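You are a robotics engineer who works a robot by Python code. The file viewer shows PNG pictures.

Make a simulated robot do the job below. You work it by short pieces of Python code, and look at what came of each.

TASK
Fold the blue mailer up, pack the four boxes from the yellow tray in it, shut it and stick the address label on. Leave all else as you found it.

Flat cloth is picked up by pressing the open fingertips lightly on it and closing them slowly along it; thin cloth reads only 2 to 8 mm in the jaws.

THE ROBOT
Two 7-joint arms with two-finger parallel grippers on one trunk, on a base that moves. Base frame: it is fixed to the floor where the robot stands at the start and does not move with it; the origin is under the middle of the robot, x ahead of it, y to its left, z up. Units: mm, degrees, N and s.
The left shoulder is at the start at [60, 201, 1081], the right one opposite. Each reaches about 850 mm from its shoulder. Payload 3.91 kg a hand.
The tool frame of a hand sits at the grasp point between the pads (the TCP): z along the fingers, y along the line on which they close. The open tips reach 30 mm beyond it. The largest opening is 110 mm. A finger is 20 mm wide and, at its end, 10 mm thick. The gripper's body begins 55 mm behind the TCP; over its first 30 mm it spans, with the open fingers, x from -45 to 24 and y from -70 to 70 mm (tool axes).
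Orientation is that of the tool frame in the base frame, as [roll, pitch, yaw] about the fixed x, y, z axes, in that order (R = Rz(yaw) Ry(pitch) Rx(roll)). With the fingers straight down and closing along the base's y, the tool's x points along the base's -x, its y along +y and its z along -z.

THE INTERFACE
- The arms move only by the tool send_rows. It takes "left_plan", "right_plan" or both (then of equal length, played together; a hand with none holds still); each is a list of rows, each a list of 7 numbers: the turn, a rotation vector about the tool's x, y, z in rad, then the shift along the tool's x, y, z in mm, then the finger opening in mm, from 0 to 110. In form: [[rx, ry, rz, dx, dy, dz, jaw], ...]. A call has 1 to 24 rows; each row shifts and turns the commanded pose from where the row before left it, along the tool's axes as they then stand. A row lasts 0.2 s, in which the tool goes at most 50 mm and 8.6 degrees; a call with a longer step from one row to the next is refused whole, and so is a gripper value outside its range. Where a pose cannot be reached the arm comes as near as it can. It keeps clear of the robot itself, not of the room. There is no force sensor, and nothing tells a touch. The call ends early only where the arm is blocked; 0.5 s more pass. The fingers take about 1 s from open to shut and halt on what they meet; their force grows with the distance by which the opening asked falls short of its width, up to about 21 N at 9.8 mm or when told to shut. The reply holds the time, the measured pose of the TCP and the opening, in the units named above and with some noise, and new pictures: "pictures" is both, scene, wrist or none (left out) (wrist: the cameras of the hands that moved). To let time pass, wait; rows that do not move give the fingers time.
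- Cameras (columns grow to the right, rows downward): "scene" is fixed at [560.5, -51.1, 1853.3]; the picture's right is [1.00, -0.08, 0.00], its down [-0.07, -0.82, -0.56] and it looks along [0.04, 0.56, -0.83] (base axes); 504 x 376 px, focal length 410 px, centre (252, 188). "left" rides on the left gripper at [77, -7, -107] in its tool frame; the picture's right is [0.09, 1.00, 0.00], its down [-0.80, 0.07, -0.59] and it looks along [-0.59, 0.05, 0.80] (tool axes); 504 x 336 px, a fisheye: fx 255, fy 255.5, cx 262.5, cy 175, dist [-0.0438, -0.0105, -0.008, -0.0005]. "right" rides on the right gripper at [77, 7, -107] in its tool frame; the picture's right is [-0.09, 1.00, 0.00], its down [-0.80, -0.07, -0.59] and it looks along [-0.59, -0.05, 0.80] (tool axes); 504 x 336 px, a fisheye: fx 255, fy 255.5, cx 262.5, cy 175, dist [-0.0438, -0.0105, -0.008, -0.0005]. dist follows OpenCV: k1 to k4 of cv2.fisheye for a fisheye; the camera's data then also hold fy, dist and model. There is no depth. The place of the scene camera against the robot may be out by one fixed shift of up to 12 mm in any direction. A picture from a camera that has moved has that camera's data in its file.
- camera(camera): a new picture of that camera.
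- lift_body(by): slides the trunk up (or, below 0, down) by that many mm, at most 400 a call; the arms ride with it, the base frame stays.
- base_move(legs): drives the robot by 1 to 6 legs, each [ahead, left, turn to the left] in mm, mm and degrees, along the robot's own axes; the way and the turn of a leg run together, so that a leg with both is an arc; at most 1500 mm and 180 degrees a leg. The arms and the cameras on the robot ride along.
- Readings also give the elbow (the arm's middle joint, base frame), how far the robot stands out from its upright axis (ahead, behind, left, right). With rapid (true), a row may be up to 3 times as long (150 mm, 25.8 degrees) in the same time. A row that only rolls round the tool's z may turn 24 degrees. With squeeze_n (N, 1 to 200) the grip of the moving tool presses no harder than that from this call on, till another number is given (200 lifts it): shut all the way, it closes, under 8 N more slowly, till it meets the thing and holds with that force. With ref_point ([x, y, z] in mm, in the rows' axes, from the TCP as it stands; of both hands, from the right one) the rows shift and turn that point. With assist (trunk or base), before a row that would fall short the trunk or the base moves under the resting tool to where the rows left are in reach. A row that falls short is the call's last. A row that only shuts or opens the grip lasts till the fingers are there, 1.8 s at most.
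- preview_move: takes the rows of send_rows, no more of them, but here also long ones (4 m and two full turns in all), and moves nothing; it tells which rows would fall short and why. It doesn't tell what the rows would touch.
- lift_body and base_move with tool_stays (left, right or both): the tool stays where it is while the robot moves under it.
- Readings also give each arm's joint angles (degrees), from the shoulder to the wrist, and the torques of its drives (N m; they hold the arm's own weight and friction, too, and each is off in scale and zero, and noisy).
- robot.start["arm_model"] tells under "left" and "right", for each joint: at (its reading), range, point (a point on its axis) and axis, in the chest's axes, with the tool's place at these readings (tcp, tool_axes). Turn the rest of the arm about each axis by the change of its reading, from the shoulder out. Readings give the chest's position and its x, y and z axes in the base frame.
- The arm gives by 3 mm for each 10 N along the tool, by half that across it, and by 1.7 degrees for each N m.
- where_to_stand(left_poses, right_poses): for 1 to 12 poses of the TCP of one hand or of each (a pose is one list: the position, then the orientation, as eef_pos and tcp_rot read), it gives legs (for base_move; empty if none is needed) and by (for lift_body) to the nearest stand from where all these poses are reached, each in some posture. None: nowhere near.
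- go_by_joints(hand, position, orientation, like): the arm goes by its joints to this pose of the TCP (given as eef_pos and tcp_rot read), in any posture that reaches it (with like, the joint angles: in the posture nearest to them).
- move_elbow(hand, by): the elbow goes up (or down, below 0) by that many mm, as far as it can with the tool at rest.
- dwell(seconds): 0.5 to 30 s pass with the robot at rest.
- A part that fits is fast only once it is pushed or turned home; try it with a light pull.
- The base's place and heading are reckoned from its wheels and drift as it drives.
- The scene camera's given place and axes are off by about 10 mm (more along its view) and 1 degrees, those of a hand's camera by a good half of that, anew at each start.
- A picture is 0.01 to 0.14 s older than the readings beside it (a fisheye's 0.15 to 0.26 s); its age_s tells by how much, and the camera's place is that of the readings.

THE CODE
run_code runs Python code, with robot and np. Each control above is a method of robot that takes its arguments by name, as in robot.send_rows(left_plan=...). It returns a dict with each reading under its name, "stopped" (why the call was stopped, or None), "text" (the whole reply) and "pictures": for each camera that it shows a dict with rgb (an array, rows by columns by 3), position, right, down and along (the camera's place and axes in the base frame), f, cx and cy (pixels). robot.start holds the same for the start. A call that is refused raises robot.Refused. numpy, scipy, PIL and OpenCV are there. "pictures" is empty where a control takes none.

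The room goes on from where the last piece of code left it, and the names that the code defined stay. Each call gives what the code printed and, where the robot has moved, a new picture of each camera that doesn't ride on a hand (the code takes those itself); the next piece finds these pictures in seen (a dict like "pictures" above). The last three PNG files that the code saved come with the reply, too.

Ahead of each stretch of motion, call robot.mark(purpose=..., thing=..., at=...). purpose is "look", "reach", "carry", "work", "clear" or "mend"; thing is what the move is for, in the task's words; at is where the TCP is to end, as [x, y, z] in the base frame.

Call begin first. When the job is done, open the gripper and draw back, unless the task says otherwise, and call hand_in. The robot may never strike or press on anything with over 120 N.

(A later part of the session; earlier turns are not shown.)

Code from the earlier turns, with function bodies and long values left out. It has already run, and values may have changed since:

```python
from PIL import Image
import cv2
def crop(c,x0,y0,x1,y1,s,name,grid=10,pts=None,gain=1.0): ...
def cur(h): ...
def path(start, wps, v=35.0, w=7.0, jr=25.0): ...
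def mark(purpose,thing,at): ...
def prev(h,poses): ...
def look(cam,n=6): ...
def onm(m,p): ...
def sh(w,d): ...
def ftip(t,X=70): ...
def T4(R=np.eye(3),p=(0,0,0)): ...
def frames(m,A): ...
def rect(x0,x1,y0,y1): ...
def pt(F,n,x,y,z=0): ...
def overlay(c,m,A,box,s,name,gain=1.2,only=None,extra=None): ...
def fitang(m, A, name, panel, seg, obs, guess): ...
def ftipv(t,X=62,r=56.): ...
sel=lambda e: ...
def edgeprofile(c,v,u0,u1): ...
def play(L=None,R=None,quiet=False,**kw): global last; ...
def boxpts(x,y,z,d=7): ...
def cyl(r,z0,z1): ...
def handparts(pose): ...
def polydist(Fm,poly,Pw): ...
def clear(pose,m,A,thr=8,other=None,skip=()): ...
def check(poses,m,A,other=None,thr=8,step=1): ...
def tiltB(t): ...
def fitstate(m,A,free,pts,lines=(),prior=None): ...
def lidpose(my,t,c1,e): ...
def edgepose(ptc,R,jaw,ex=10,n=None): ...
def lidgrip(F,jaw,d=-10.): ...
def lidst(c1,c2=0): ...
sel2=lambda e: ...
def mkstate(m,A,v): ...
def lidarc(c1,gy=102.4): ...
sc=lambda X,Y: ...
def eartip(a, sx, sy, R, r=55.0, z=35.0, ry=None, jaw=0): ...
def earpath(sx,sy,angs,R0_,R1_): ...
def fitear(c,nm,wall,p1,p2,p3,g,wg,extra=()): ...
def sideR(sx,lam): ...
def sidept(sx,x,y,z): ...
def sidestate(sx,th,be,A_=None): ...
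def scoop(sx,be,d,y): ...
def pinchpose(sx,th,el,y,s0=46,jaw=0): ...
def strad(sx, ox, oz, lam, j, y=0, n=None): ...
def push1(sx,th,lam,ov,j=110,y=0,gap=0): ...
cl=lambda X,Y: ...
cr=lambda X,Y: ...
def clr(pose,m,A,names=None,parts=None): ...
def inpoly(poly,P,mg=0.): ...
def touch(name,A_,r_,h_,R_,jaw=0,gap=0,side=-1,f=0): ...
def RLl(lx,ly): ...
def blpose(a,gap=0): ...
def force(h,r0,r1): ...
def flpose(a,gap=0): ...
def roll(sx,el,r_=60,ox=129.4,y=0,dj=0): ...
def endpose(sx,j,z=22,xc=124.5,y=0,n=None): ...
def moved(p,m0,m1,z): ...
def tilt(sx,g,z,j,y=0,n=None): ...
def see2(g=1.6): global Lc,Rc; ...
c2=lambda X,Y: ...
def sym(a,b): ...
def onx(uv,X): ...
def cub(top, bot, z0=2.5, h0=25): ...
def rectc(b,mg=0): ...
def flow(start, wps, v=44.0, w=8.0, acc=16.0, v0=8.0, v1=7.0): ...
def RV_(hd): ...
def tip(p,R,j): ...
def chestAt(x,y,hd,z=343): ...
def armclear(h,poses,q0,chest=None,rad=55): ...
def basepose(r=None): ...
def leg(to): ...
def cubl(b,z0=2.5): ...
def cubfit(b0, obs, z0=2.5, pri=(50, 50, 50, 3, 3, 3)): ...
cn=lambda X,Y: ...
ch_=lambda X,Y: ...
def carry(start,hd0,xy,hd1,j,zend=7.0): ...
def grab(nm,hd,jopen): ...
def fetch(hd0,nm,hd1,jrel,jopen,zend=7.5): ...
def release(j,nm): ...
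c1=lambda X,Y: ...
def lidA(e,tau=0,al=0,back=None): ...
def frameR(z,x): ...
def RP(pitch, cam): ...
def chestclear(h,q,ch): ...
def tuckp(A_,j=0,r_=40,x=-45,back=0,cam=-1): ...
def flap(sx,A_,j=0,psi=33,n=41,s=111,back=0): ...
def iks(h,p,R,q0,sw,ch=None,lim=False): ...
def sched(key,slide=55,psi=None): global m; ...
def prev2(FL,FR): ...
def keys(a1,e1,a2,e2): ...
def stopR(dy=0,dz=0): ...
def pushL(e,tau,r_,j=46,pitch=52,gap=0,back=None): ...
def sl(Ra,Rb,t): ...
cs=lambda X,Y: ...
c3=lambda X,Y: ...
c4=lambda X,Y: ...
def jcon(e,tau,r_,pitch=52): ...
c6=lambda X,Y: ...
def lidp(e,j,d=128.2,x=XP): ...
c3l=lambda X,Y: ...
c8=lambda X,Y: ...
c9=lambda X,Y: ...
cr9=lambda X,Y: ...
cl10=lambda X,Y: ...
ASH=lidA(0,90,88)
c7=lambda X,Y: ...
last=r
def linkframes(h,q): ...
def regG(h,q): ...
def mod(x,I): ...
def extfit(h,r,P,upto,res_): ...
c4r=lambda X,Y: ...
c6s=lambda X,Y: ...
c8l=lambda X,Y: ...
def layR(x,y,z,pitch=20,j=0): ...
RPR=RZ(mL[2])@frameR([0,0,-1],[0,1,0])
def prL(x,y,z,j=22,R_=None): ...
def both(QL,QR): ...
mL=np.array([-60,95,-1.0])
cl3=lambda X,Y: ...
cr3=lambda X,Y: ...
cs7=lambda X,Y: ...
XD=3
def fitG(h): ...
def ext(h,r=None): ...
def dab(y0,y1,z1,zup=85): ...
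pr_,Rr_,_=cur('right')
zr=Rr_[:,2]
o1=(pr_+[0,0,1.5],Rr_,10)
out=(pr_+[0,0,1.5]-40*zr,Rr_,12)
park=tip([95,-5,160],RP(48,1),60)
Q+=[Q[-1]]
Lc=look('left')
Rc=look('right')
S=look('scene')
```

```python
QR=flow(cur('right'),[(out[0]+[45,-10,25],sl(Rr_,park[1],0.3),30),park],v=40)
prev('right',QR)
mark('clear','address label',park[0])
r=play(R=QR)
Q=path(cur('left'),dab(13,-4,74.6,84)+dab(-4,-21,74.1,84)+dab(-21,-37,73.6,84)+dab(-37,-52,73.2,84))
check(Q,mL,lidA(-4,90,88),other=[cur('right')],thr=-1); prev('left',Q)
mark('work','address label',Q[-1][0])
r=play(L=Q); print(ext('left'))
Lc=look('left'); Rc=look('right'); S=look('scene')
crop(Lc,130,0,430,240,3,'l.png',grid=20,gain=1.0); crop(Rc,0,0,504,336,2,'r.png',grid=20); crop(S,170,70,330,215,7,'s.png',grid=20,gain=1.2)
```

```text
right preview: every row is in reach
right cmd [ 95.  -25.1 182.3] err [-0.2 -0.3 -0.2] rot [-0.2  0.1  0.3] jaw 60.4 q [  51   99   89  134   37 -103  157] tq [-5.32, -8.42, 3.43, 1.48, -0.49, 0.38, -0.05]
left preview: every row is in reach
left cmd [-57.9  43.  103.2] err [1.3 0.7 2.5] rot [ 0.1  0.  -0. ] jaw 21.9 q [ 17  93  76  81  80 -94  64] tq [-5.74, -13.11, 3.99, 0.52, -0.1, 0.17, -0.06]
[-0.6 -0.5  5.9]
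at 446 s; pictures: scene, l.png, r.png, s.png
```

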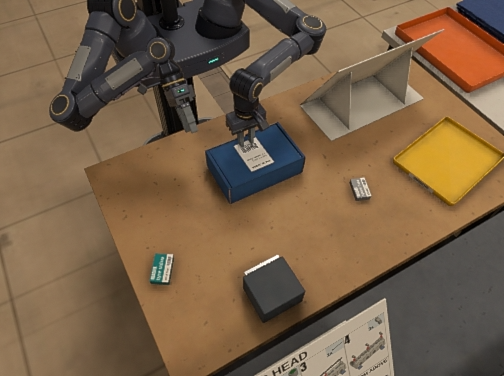

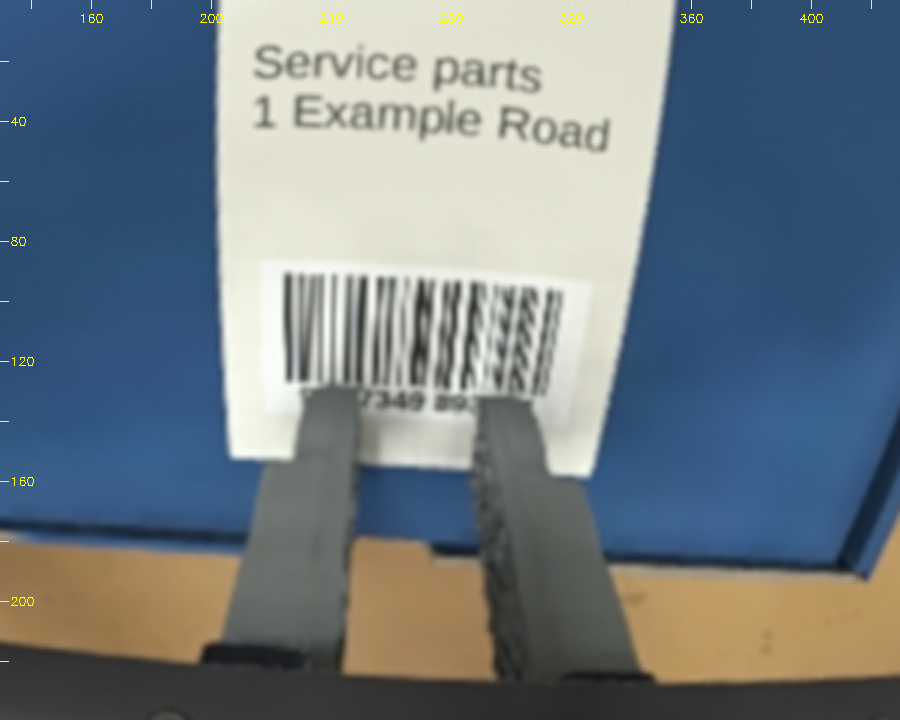

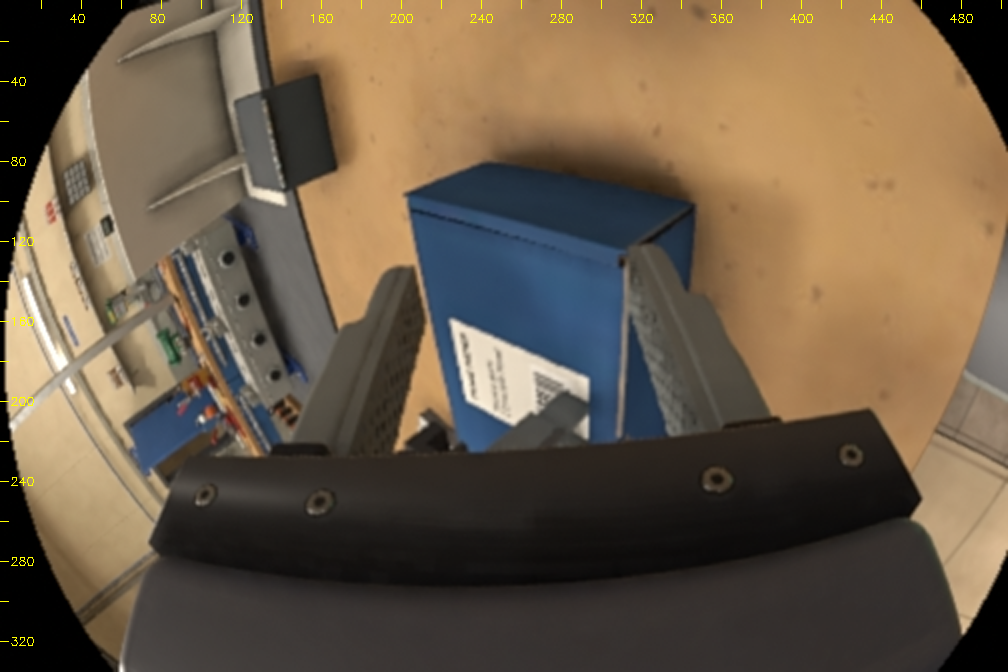

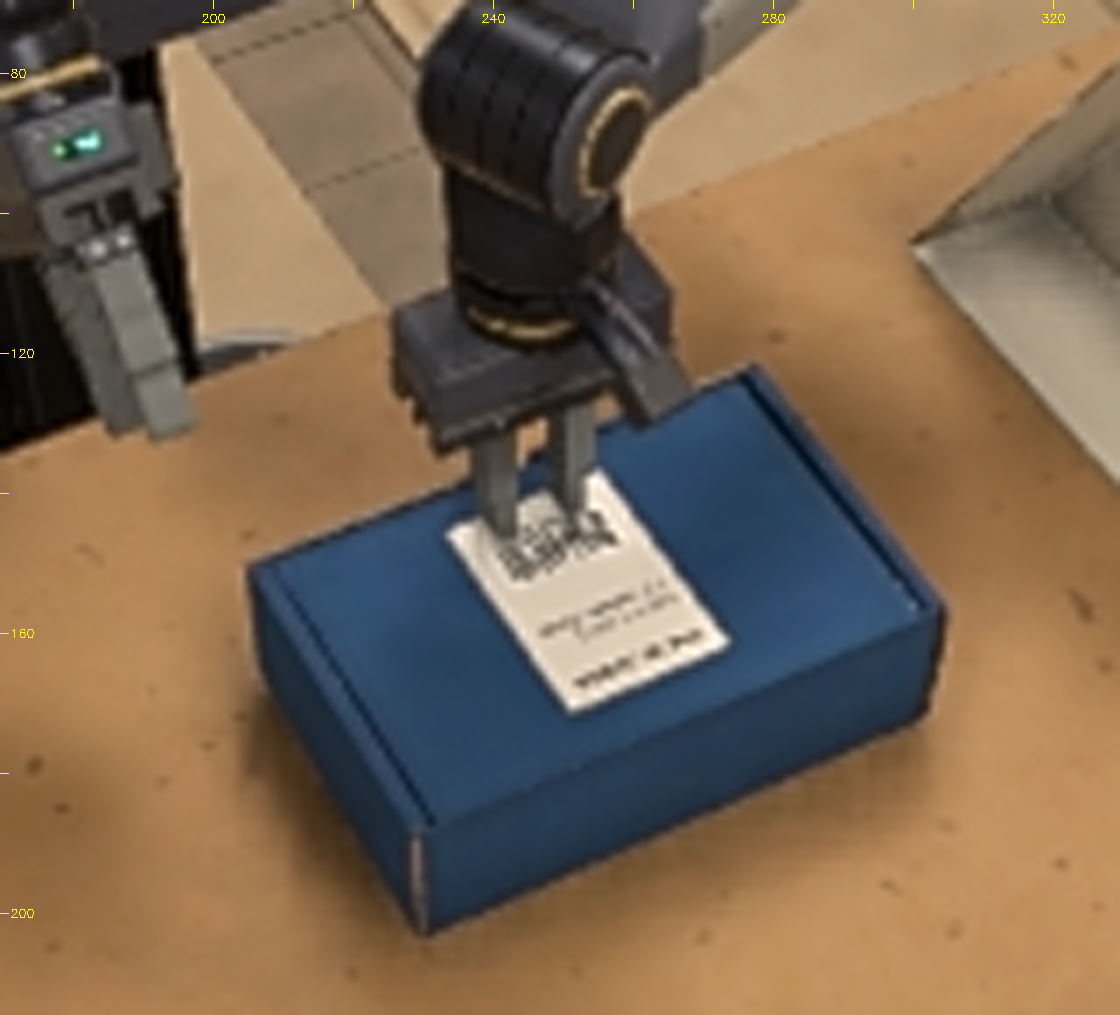

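```python
JW=52
def dab2(y0,y1,z1,zup=83):
    return [prL(XD,y0+2,zup-1,JW)+(1,),prL(XD,y1-1,zup,JW)+(1,),prL(XD,y1,z1+4,JW)+(1,),prL(XD,y1,z1,JW)+(1,),prL(XD,y1,z1,JW)+(2,)]
W=[prL(XD,-52,80,22)+(1,),prL(XD,-53,85,38)+(1,),prL(XD,-55,85,JW)+(1,),prL(XD,-55,81,JW)+(1,),prL(XD,-55,77,JW)+(1,),prL(XD,-55,72.8,JW)+(1,),prL(XD,-55,72.8,JW)+(2,)]
W+=dab2(-55,-35,73.4,81)+dab2(-35,-15,74,82)+dab2(-15,5,74.7,83)+dab2(5,25,75.3,84)+dab2(25,44,76,84)
Q=path(cur('left'),W); print(len(Q)); prev('left',Q)
mark('work','address label',Q[-1][0])
r=play(L=Q[:20]); print(ext('left'))
r=play(L=Q[20:]); print(ext('left'))
Lc=look('left'); crop(Lc,130,0,430,240,3,'l.png',grid=20,gain=1.0)
```

```text
38
left preview: every row is in reach
left cmd [-57.3  79.9 104. ] err [ 1.  -0.5  2.5] rot [ 0.1  0.1 -0. ] jaw 52.0 q [ 14  94  77  72  80 -93  58] tq [-5.89, -13.55, 3.6, 0.69, -0.13, 0.41, 0.05]
[-1.3 -1.1  7. ]
left cmd [-56.2 138.9 106. ] err [1.  0.2 2.8] rot [ 0.1  0.  -0. ] jaw 51.9 q [  7  94  76  53  81 -91  46] tq [-6.55, -14.66, 3.12, 0.47, -0.12, 0.54, 0.0]
[-1.6 -1.7  7.2]
at 454 s; pictures: scene, l.png
```

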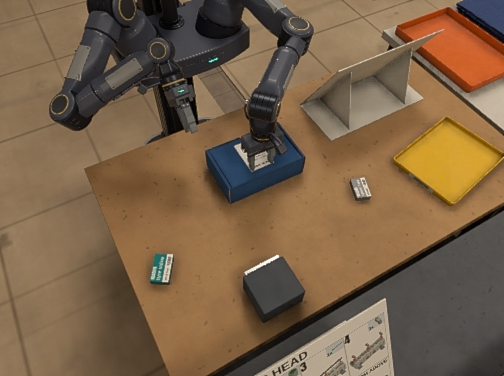

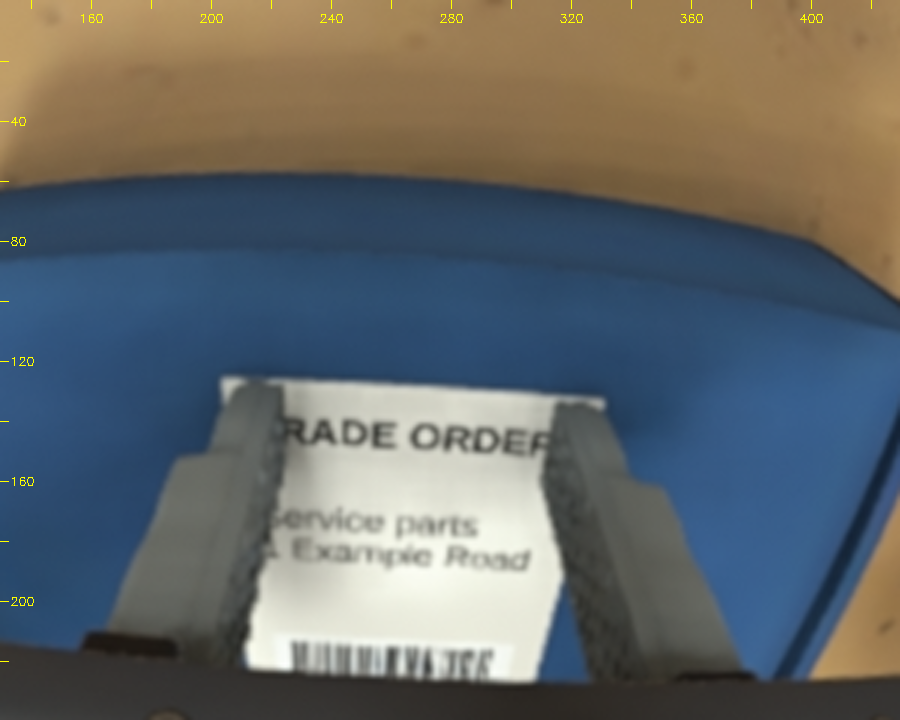

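```python
parkL=tip([-185,60,200],RPR,80)
Q=flow(cur('left'),[prL(XD-2,43,105,54),prL(-45,20,165,68),parkL],v=40,v0=6); Q+=[Q[-1]]
o,qq=armclear('left',Q,np.array(last['left_joint angles'])); print([a[:2] for a in o]); check(Q[2:],mL,ASH,other=[cur('right')],thr=10); prev('left',Q)
mark('clear','address label',parkL[0])
r=play(L=Q)
r=robot.dwell(seconds=2); last=r
Lc=look('left'); Rc=look('right'); S=look('scene',10)
crop(Lc,200,0,504,240,3,'l.png',grid=0,gain=1.1); crop(Rc,160,50,400,240,4,'r.png',grid=0,gain=1.4); crop(S,190,105,320,215,8,'s.png',grid=0,gain=1.2)
```

```text
[(98, 0), (101, 0), (100, 0), (100, 0), (103, 0), (110, 0), (115, 0), (117, 0), (117, 0)]
left preview: every row is in reach
left cmd [-185.   60.  230.] err [-0.1  0.5 -0.8] rot [-0.2  0.4 -0.2] jaw 80.0 q [ 28  72  80  84  97 -99  52] tq [-6.14, -16.55, 6.22, -1.03, 0.02, -0.07, -0.01]
at 459 s; pictures: scene, l.png, r.png, s.png
```

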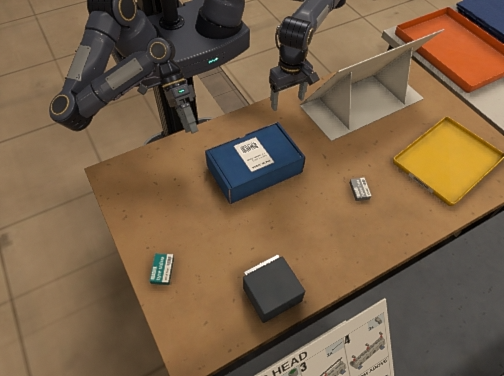

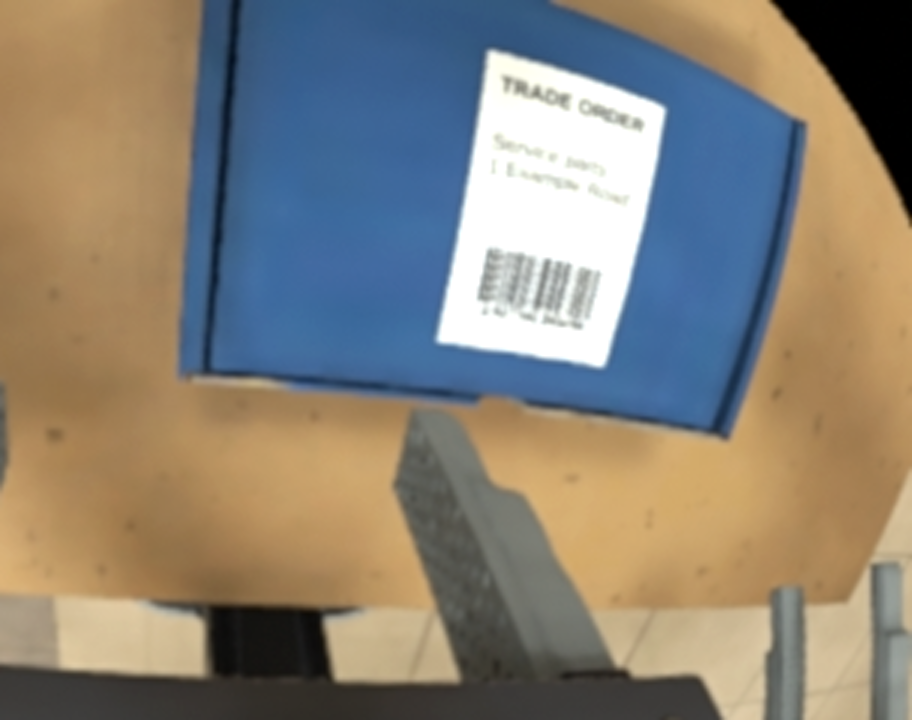

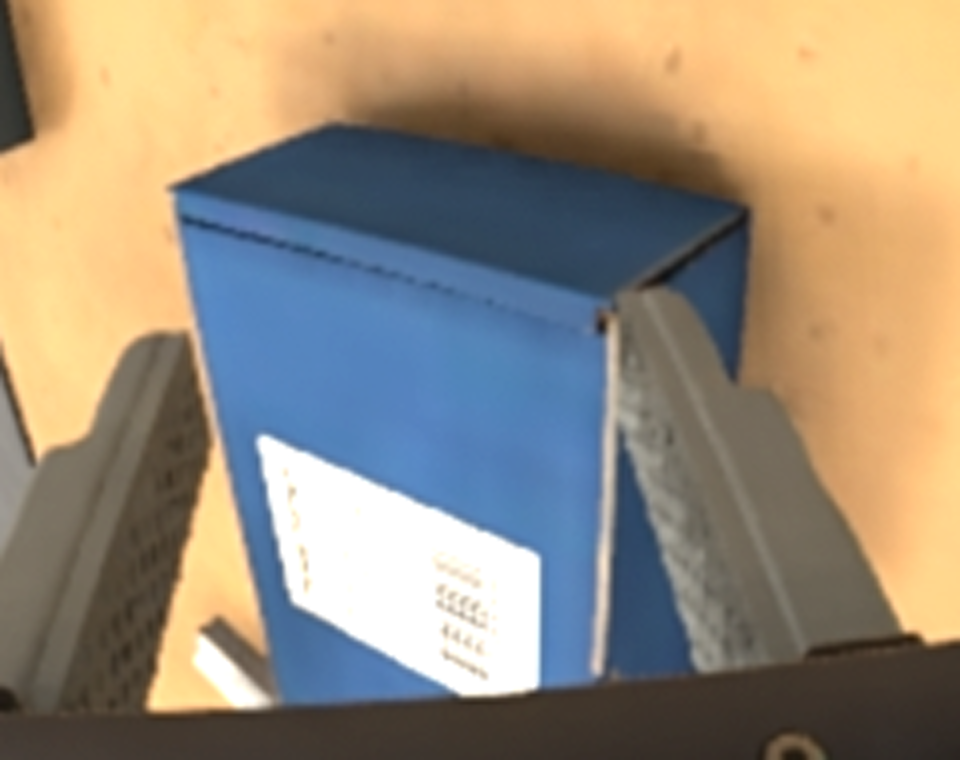

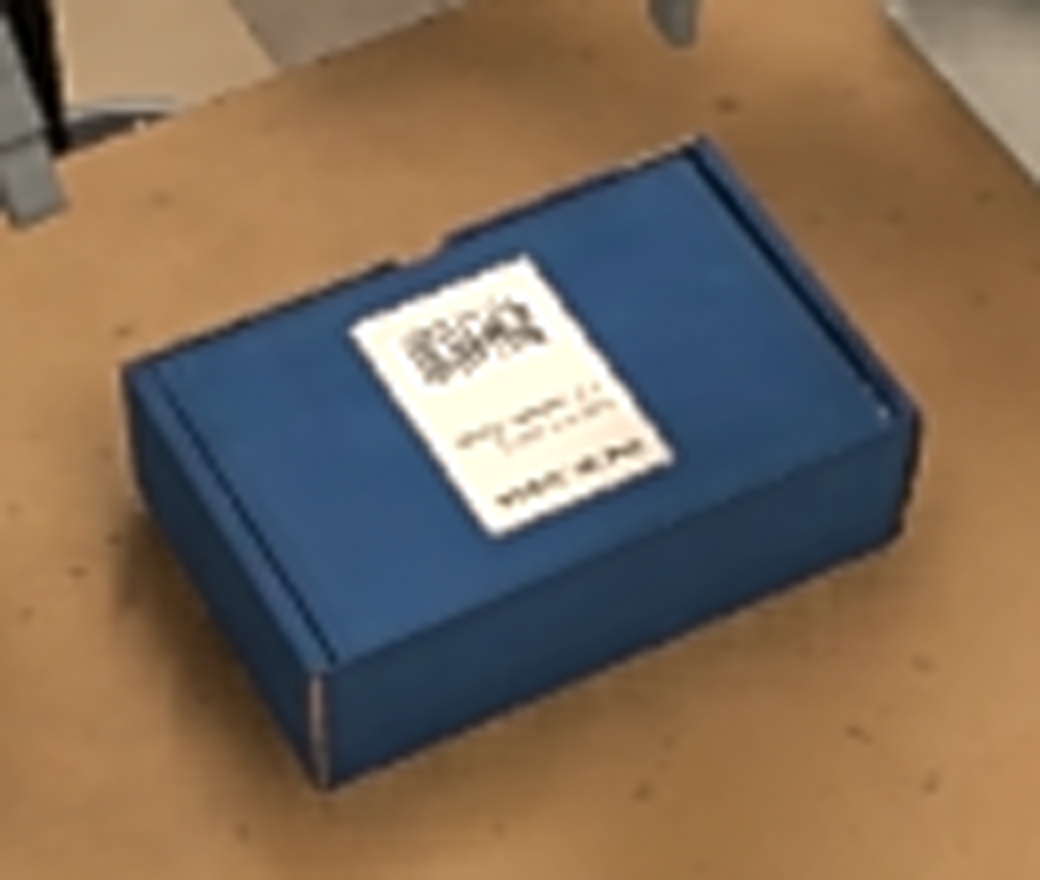

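```python
Lb,Rb=Lc,Rc
r=robot.dwell(seconds=10); last=r
Lc=look('left'); Rc=look('right'); S=look('scene',10)
for a,b,box in [(Lb,Lc,(250,0,480,150)),(Rb,Rc,(200,75,350,215))]:
    g=lambda c:cv2.cvtColor(c['rgb'].astype(np.uint8),cv2.COLOR_RGB2GRAY)[box[1]:box[3],box[0]:box[2]].astype(np.float32)
    print(cv2.phaseCorrelate(g(a),g(b)),np.abs(g(a)/g(a).mean()-g(b)/g(b).mean()).max().round(2))
s0=robot.start['pictures']['scene']['rgb']
im=np.vstack([cv2.resize(x.astype(np.uint8),None,fx=2,fy=2,interpolation=cv2.INTER_CUBIC) for x in (s0,S['rgb'])]); Image.fromarray(im).save('s.png')
crop(Rc,160,50,400,240,4,'r.png',grid=0,gain=1.4)
print(r['left_gripper_width'],r['right_gripper_width'])
```

```text
((-0.006919788228216817, -0.003226957198918967), 0.9829681731330023) 0.13
((-0.006809036496747467, -0.01307862553781547), 0.9951111978954739) 0.17
80.0 60.4
at 469 s; pictures: scene, s.png, r.png
```

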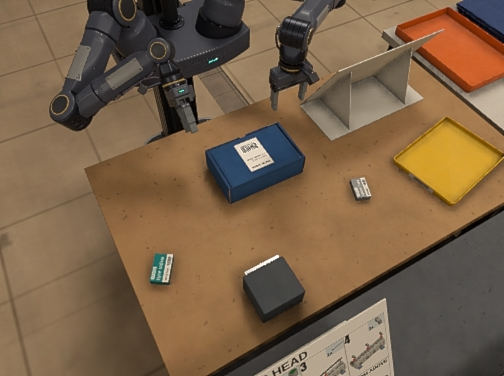

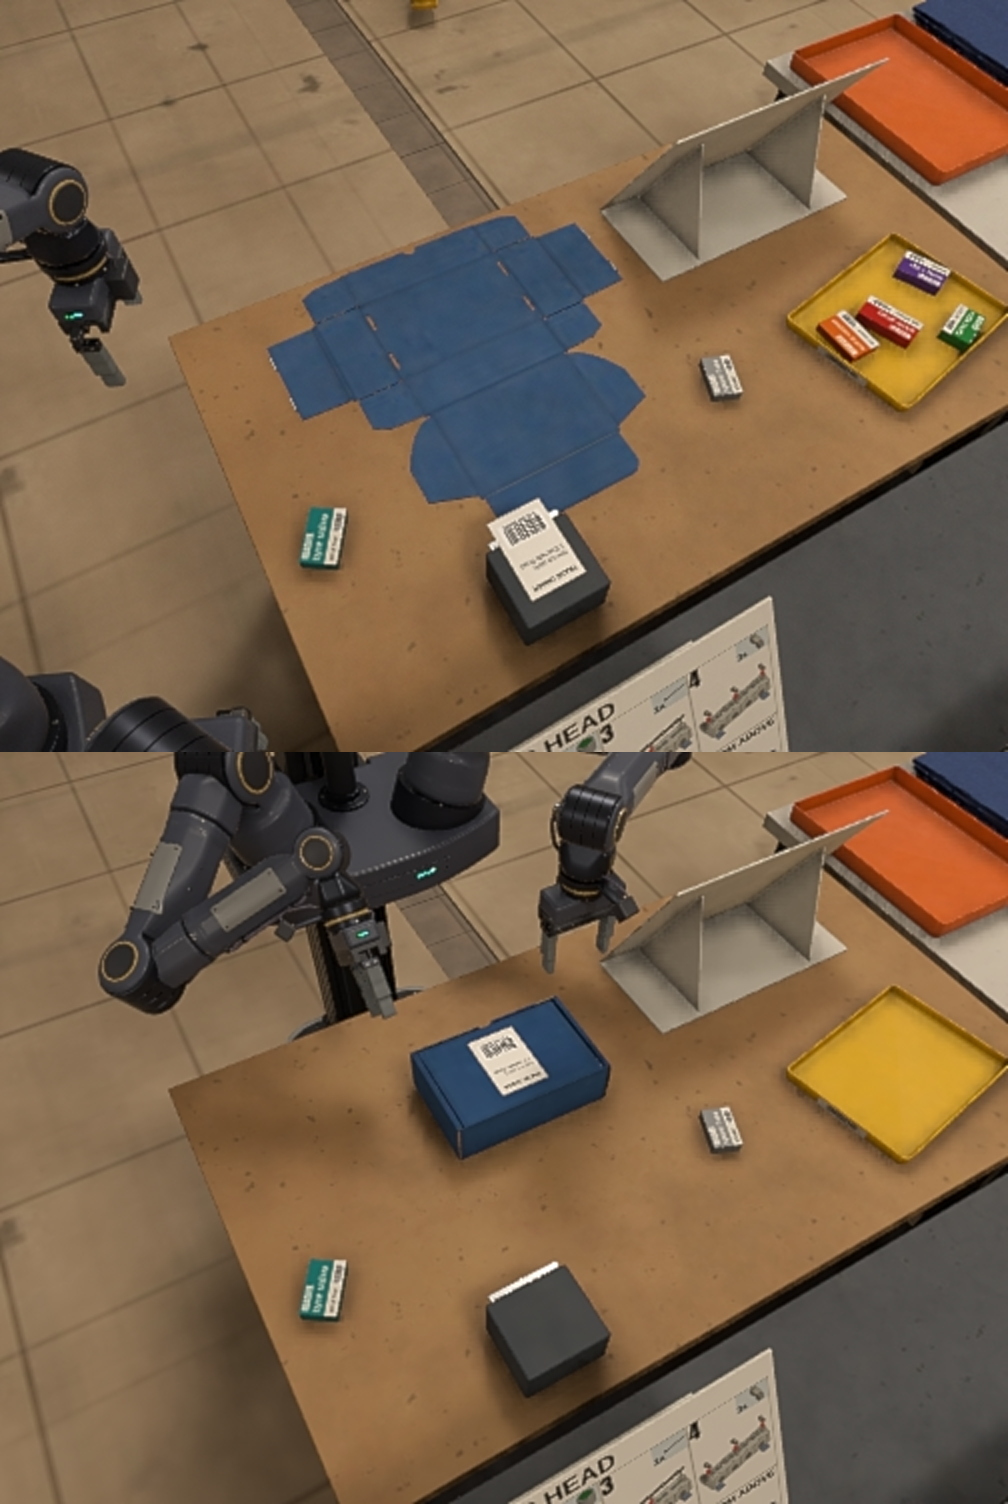

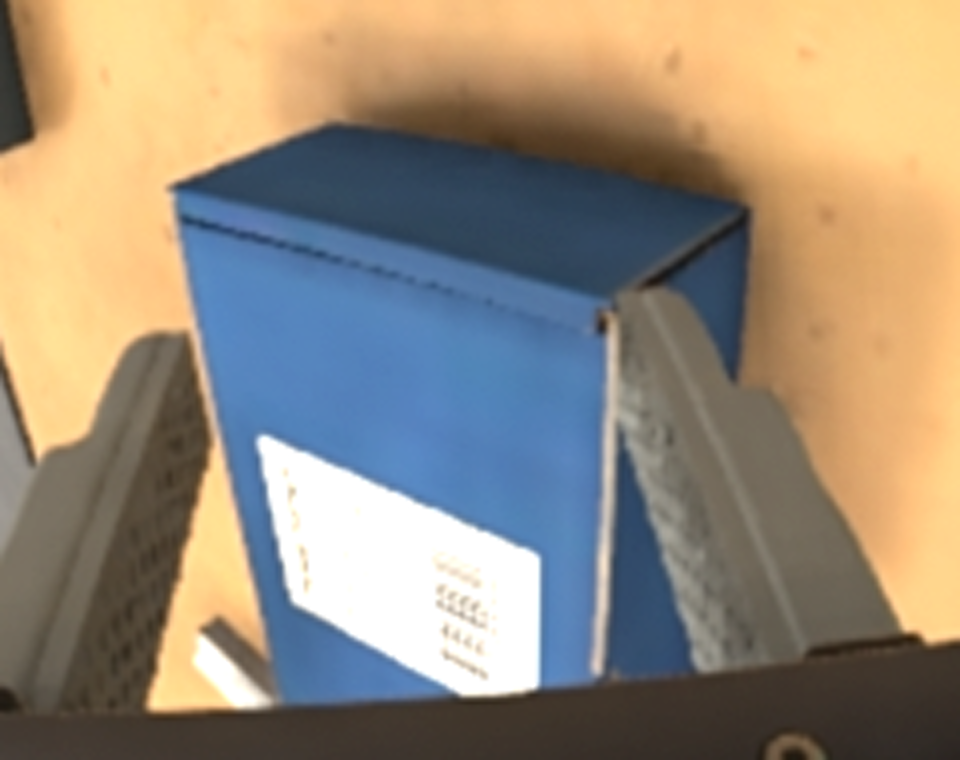

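Request:
hand_in()

```text
Handed in.
```

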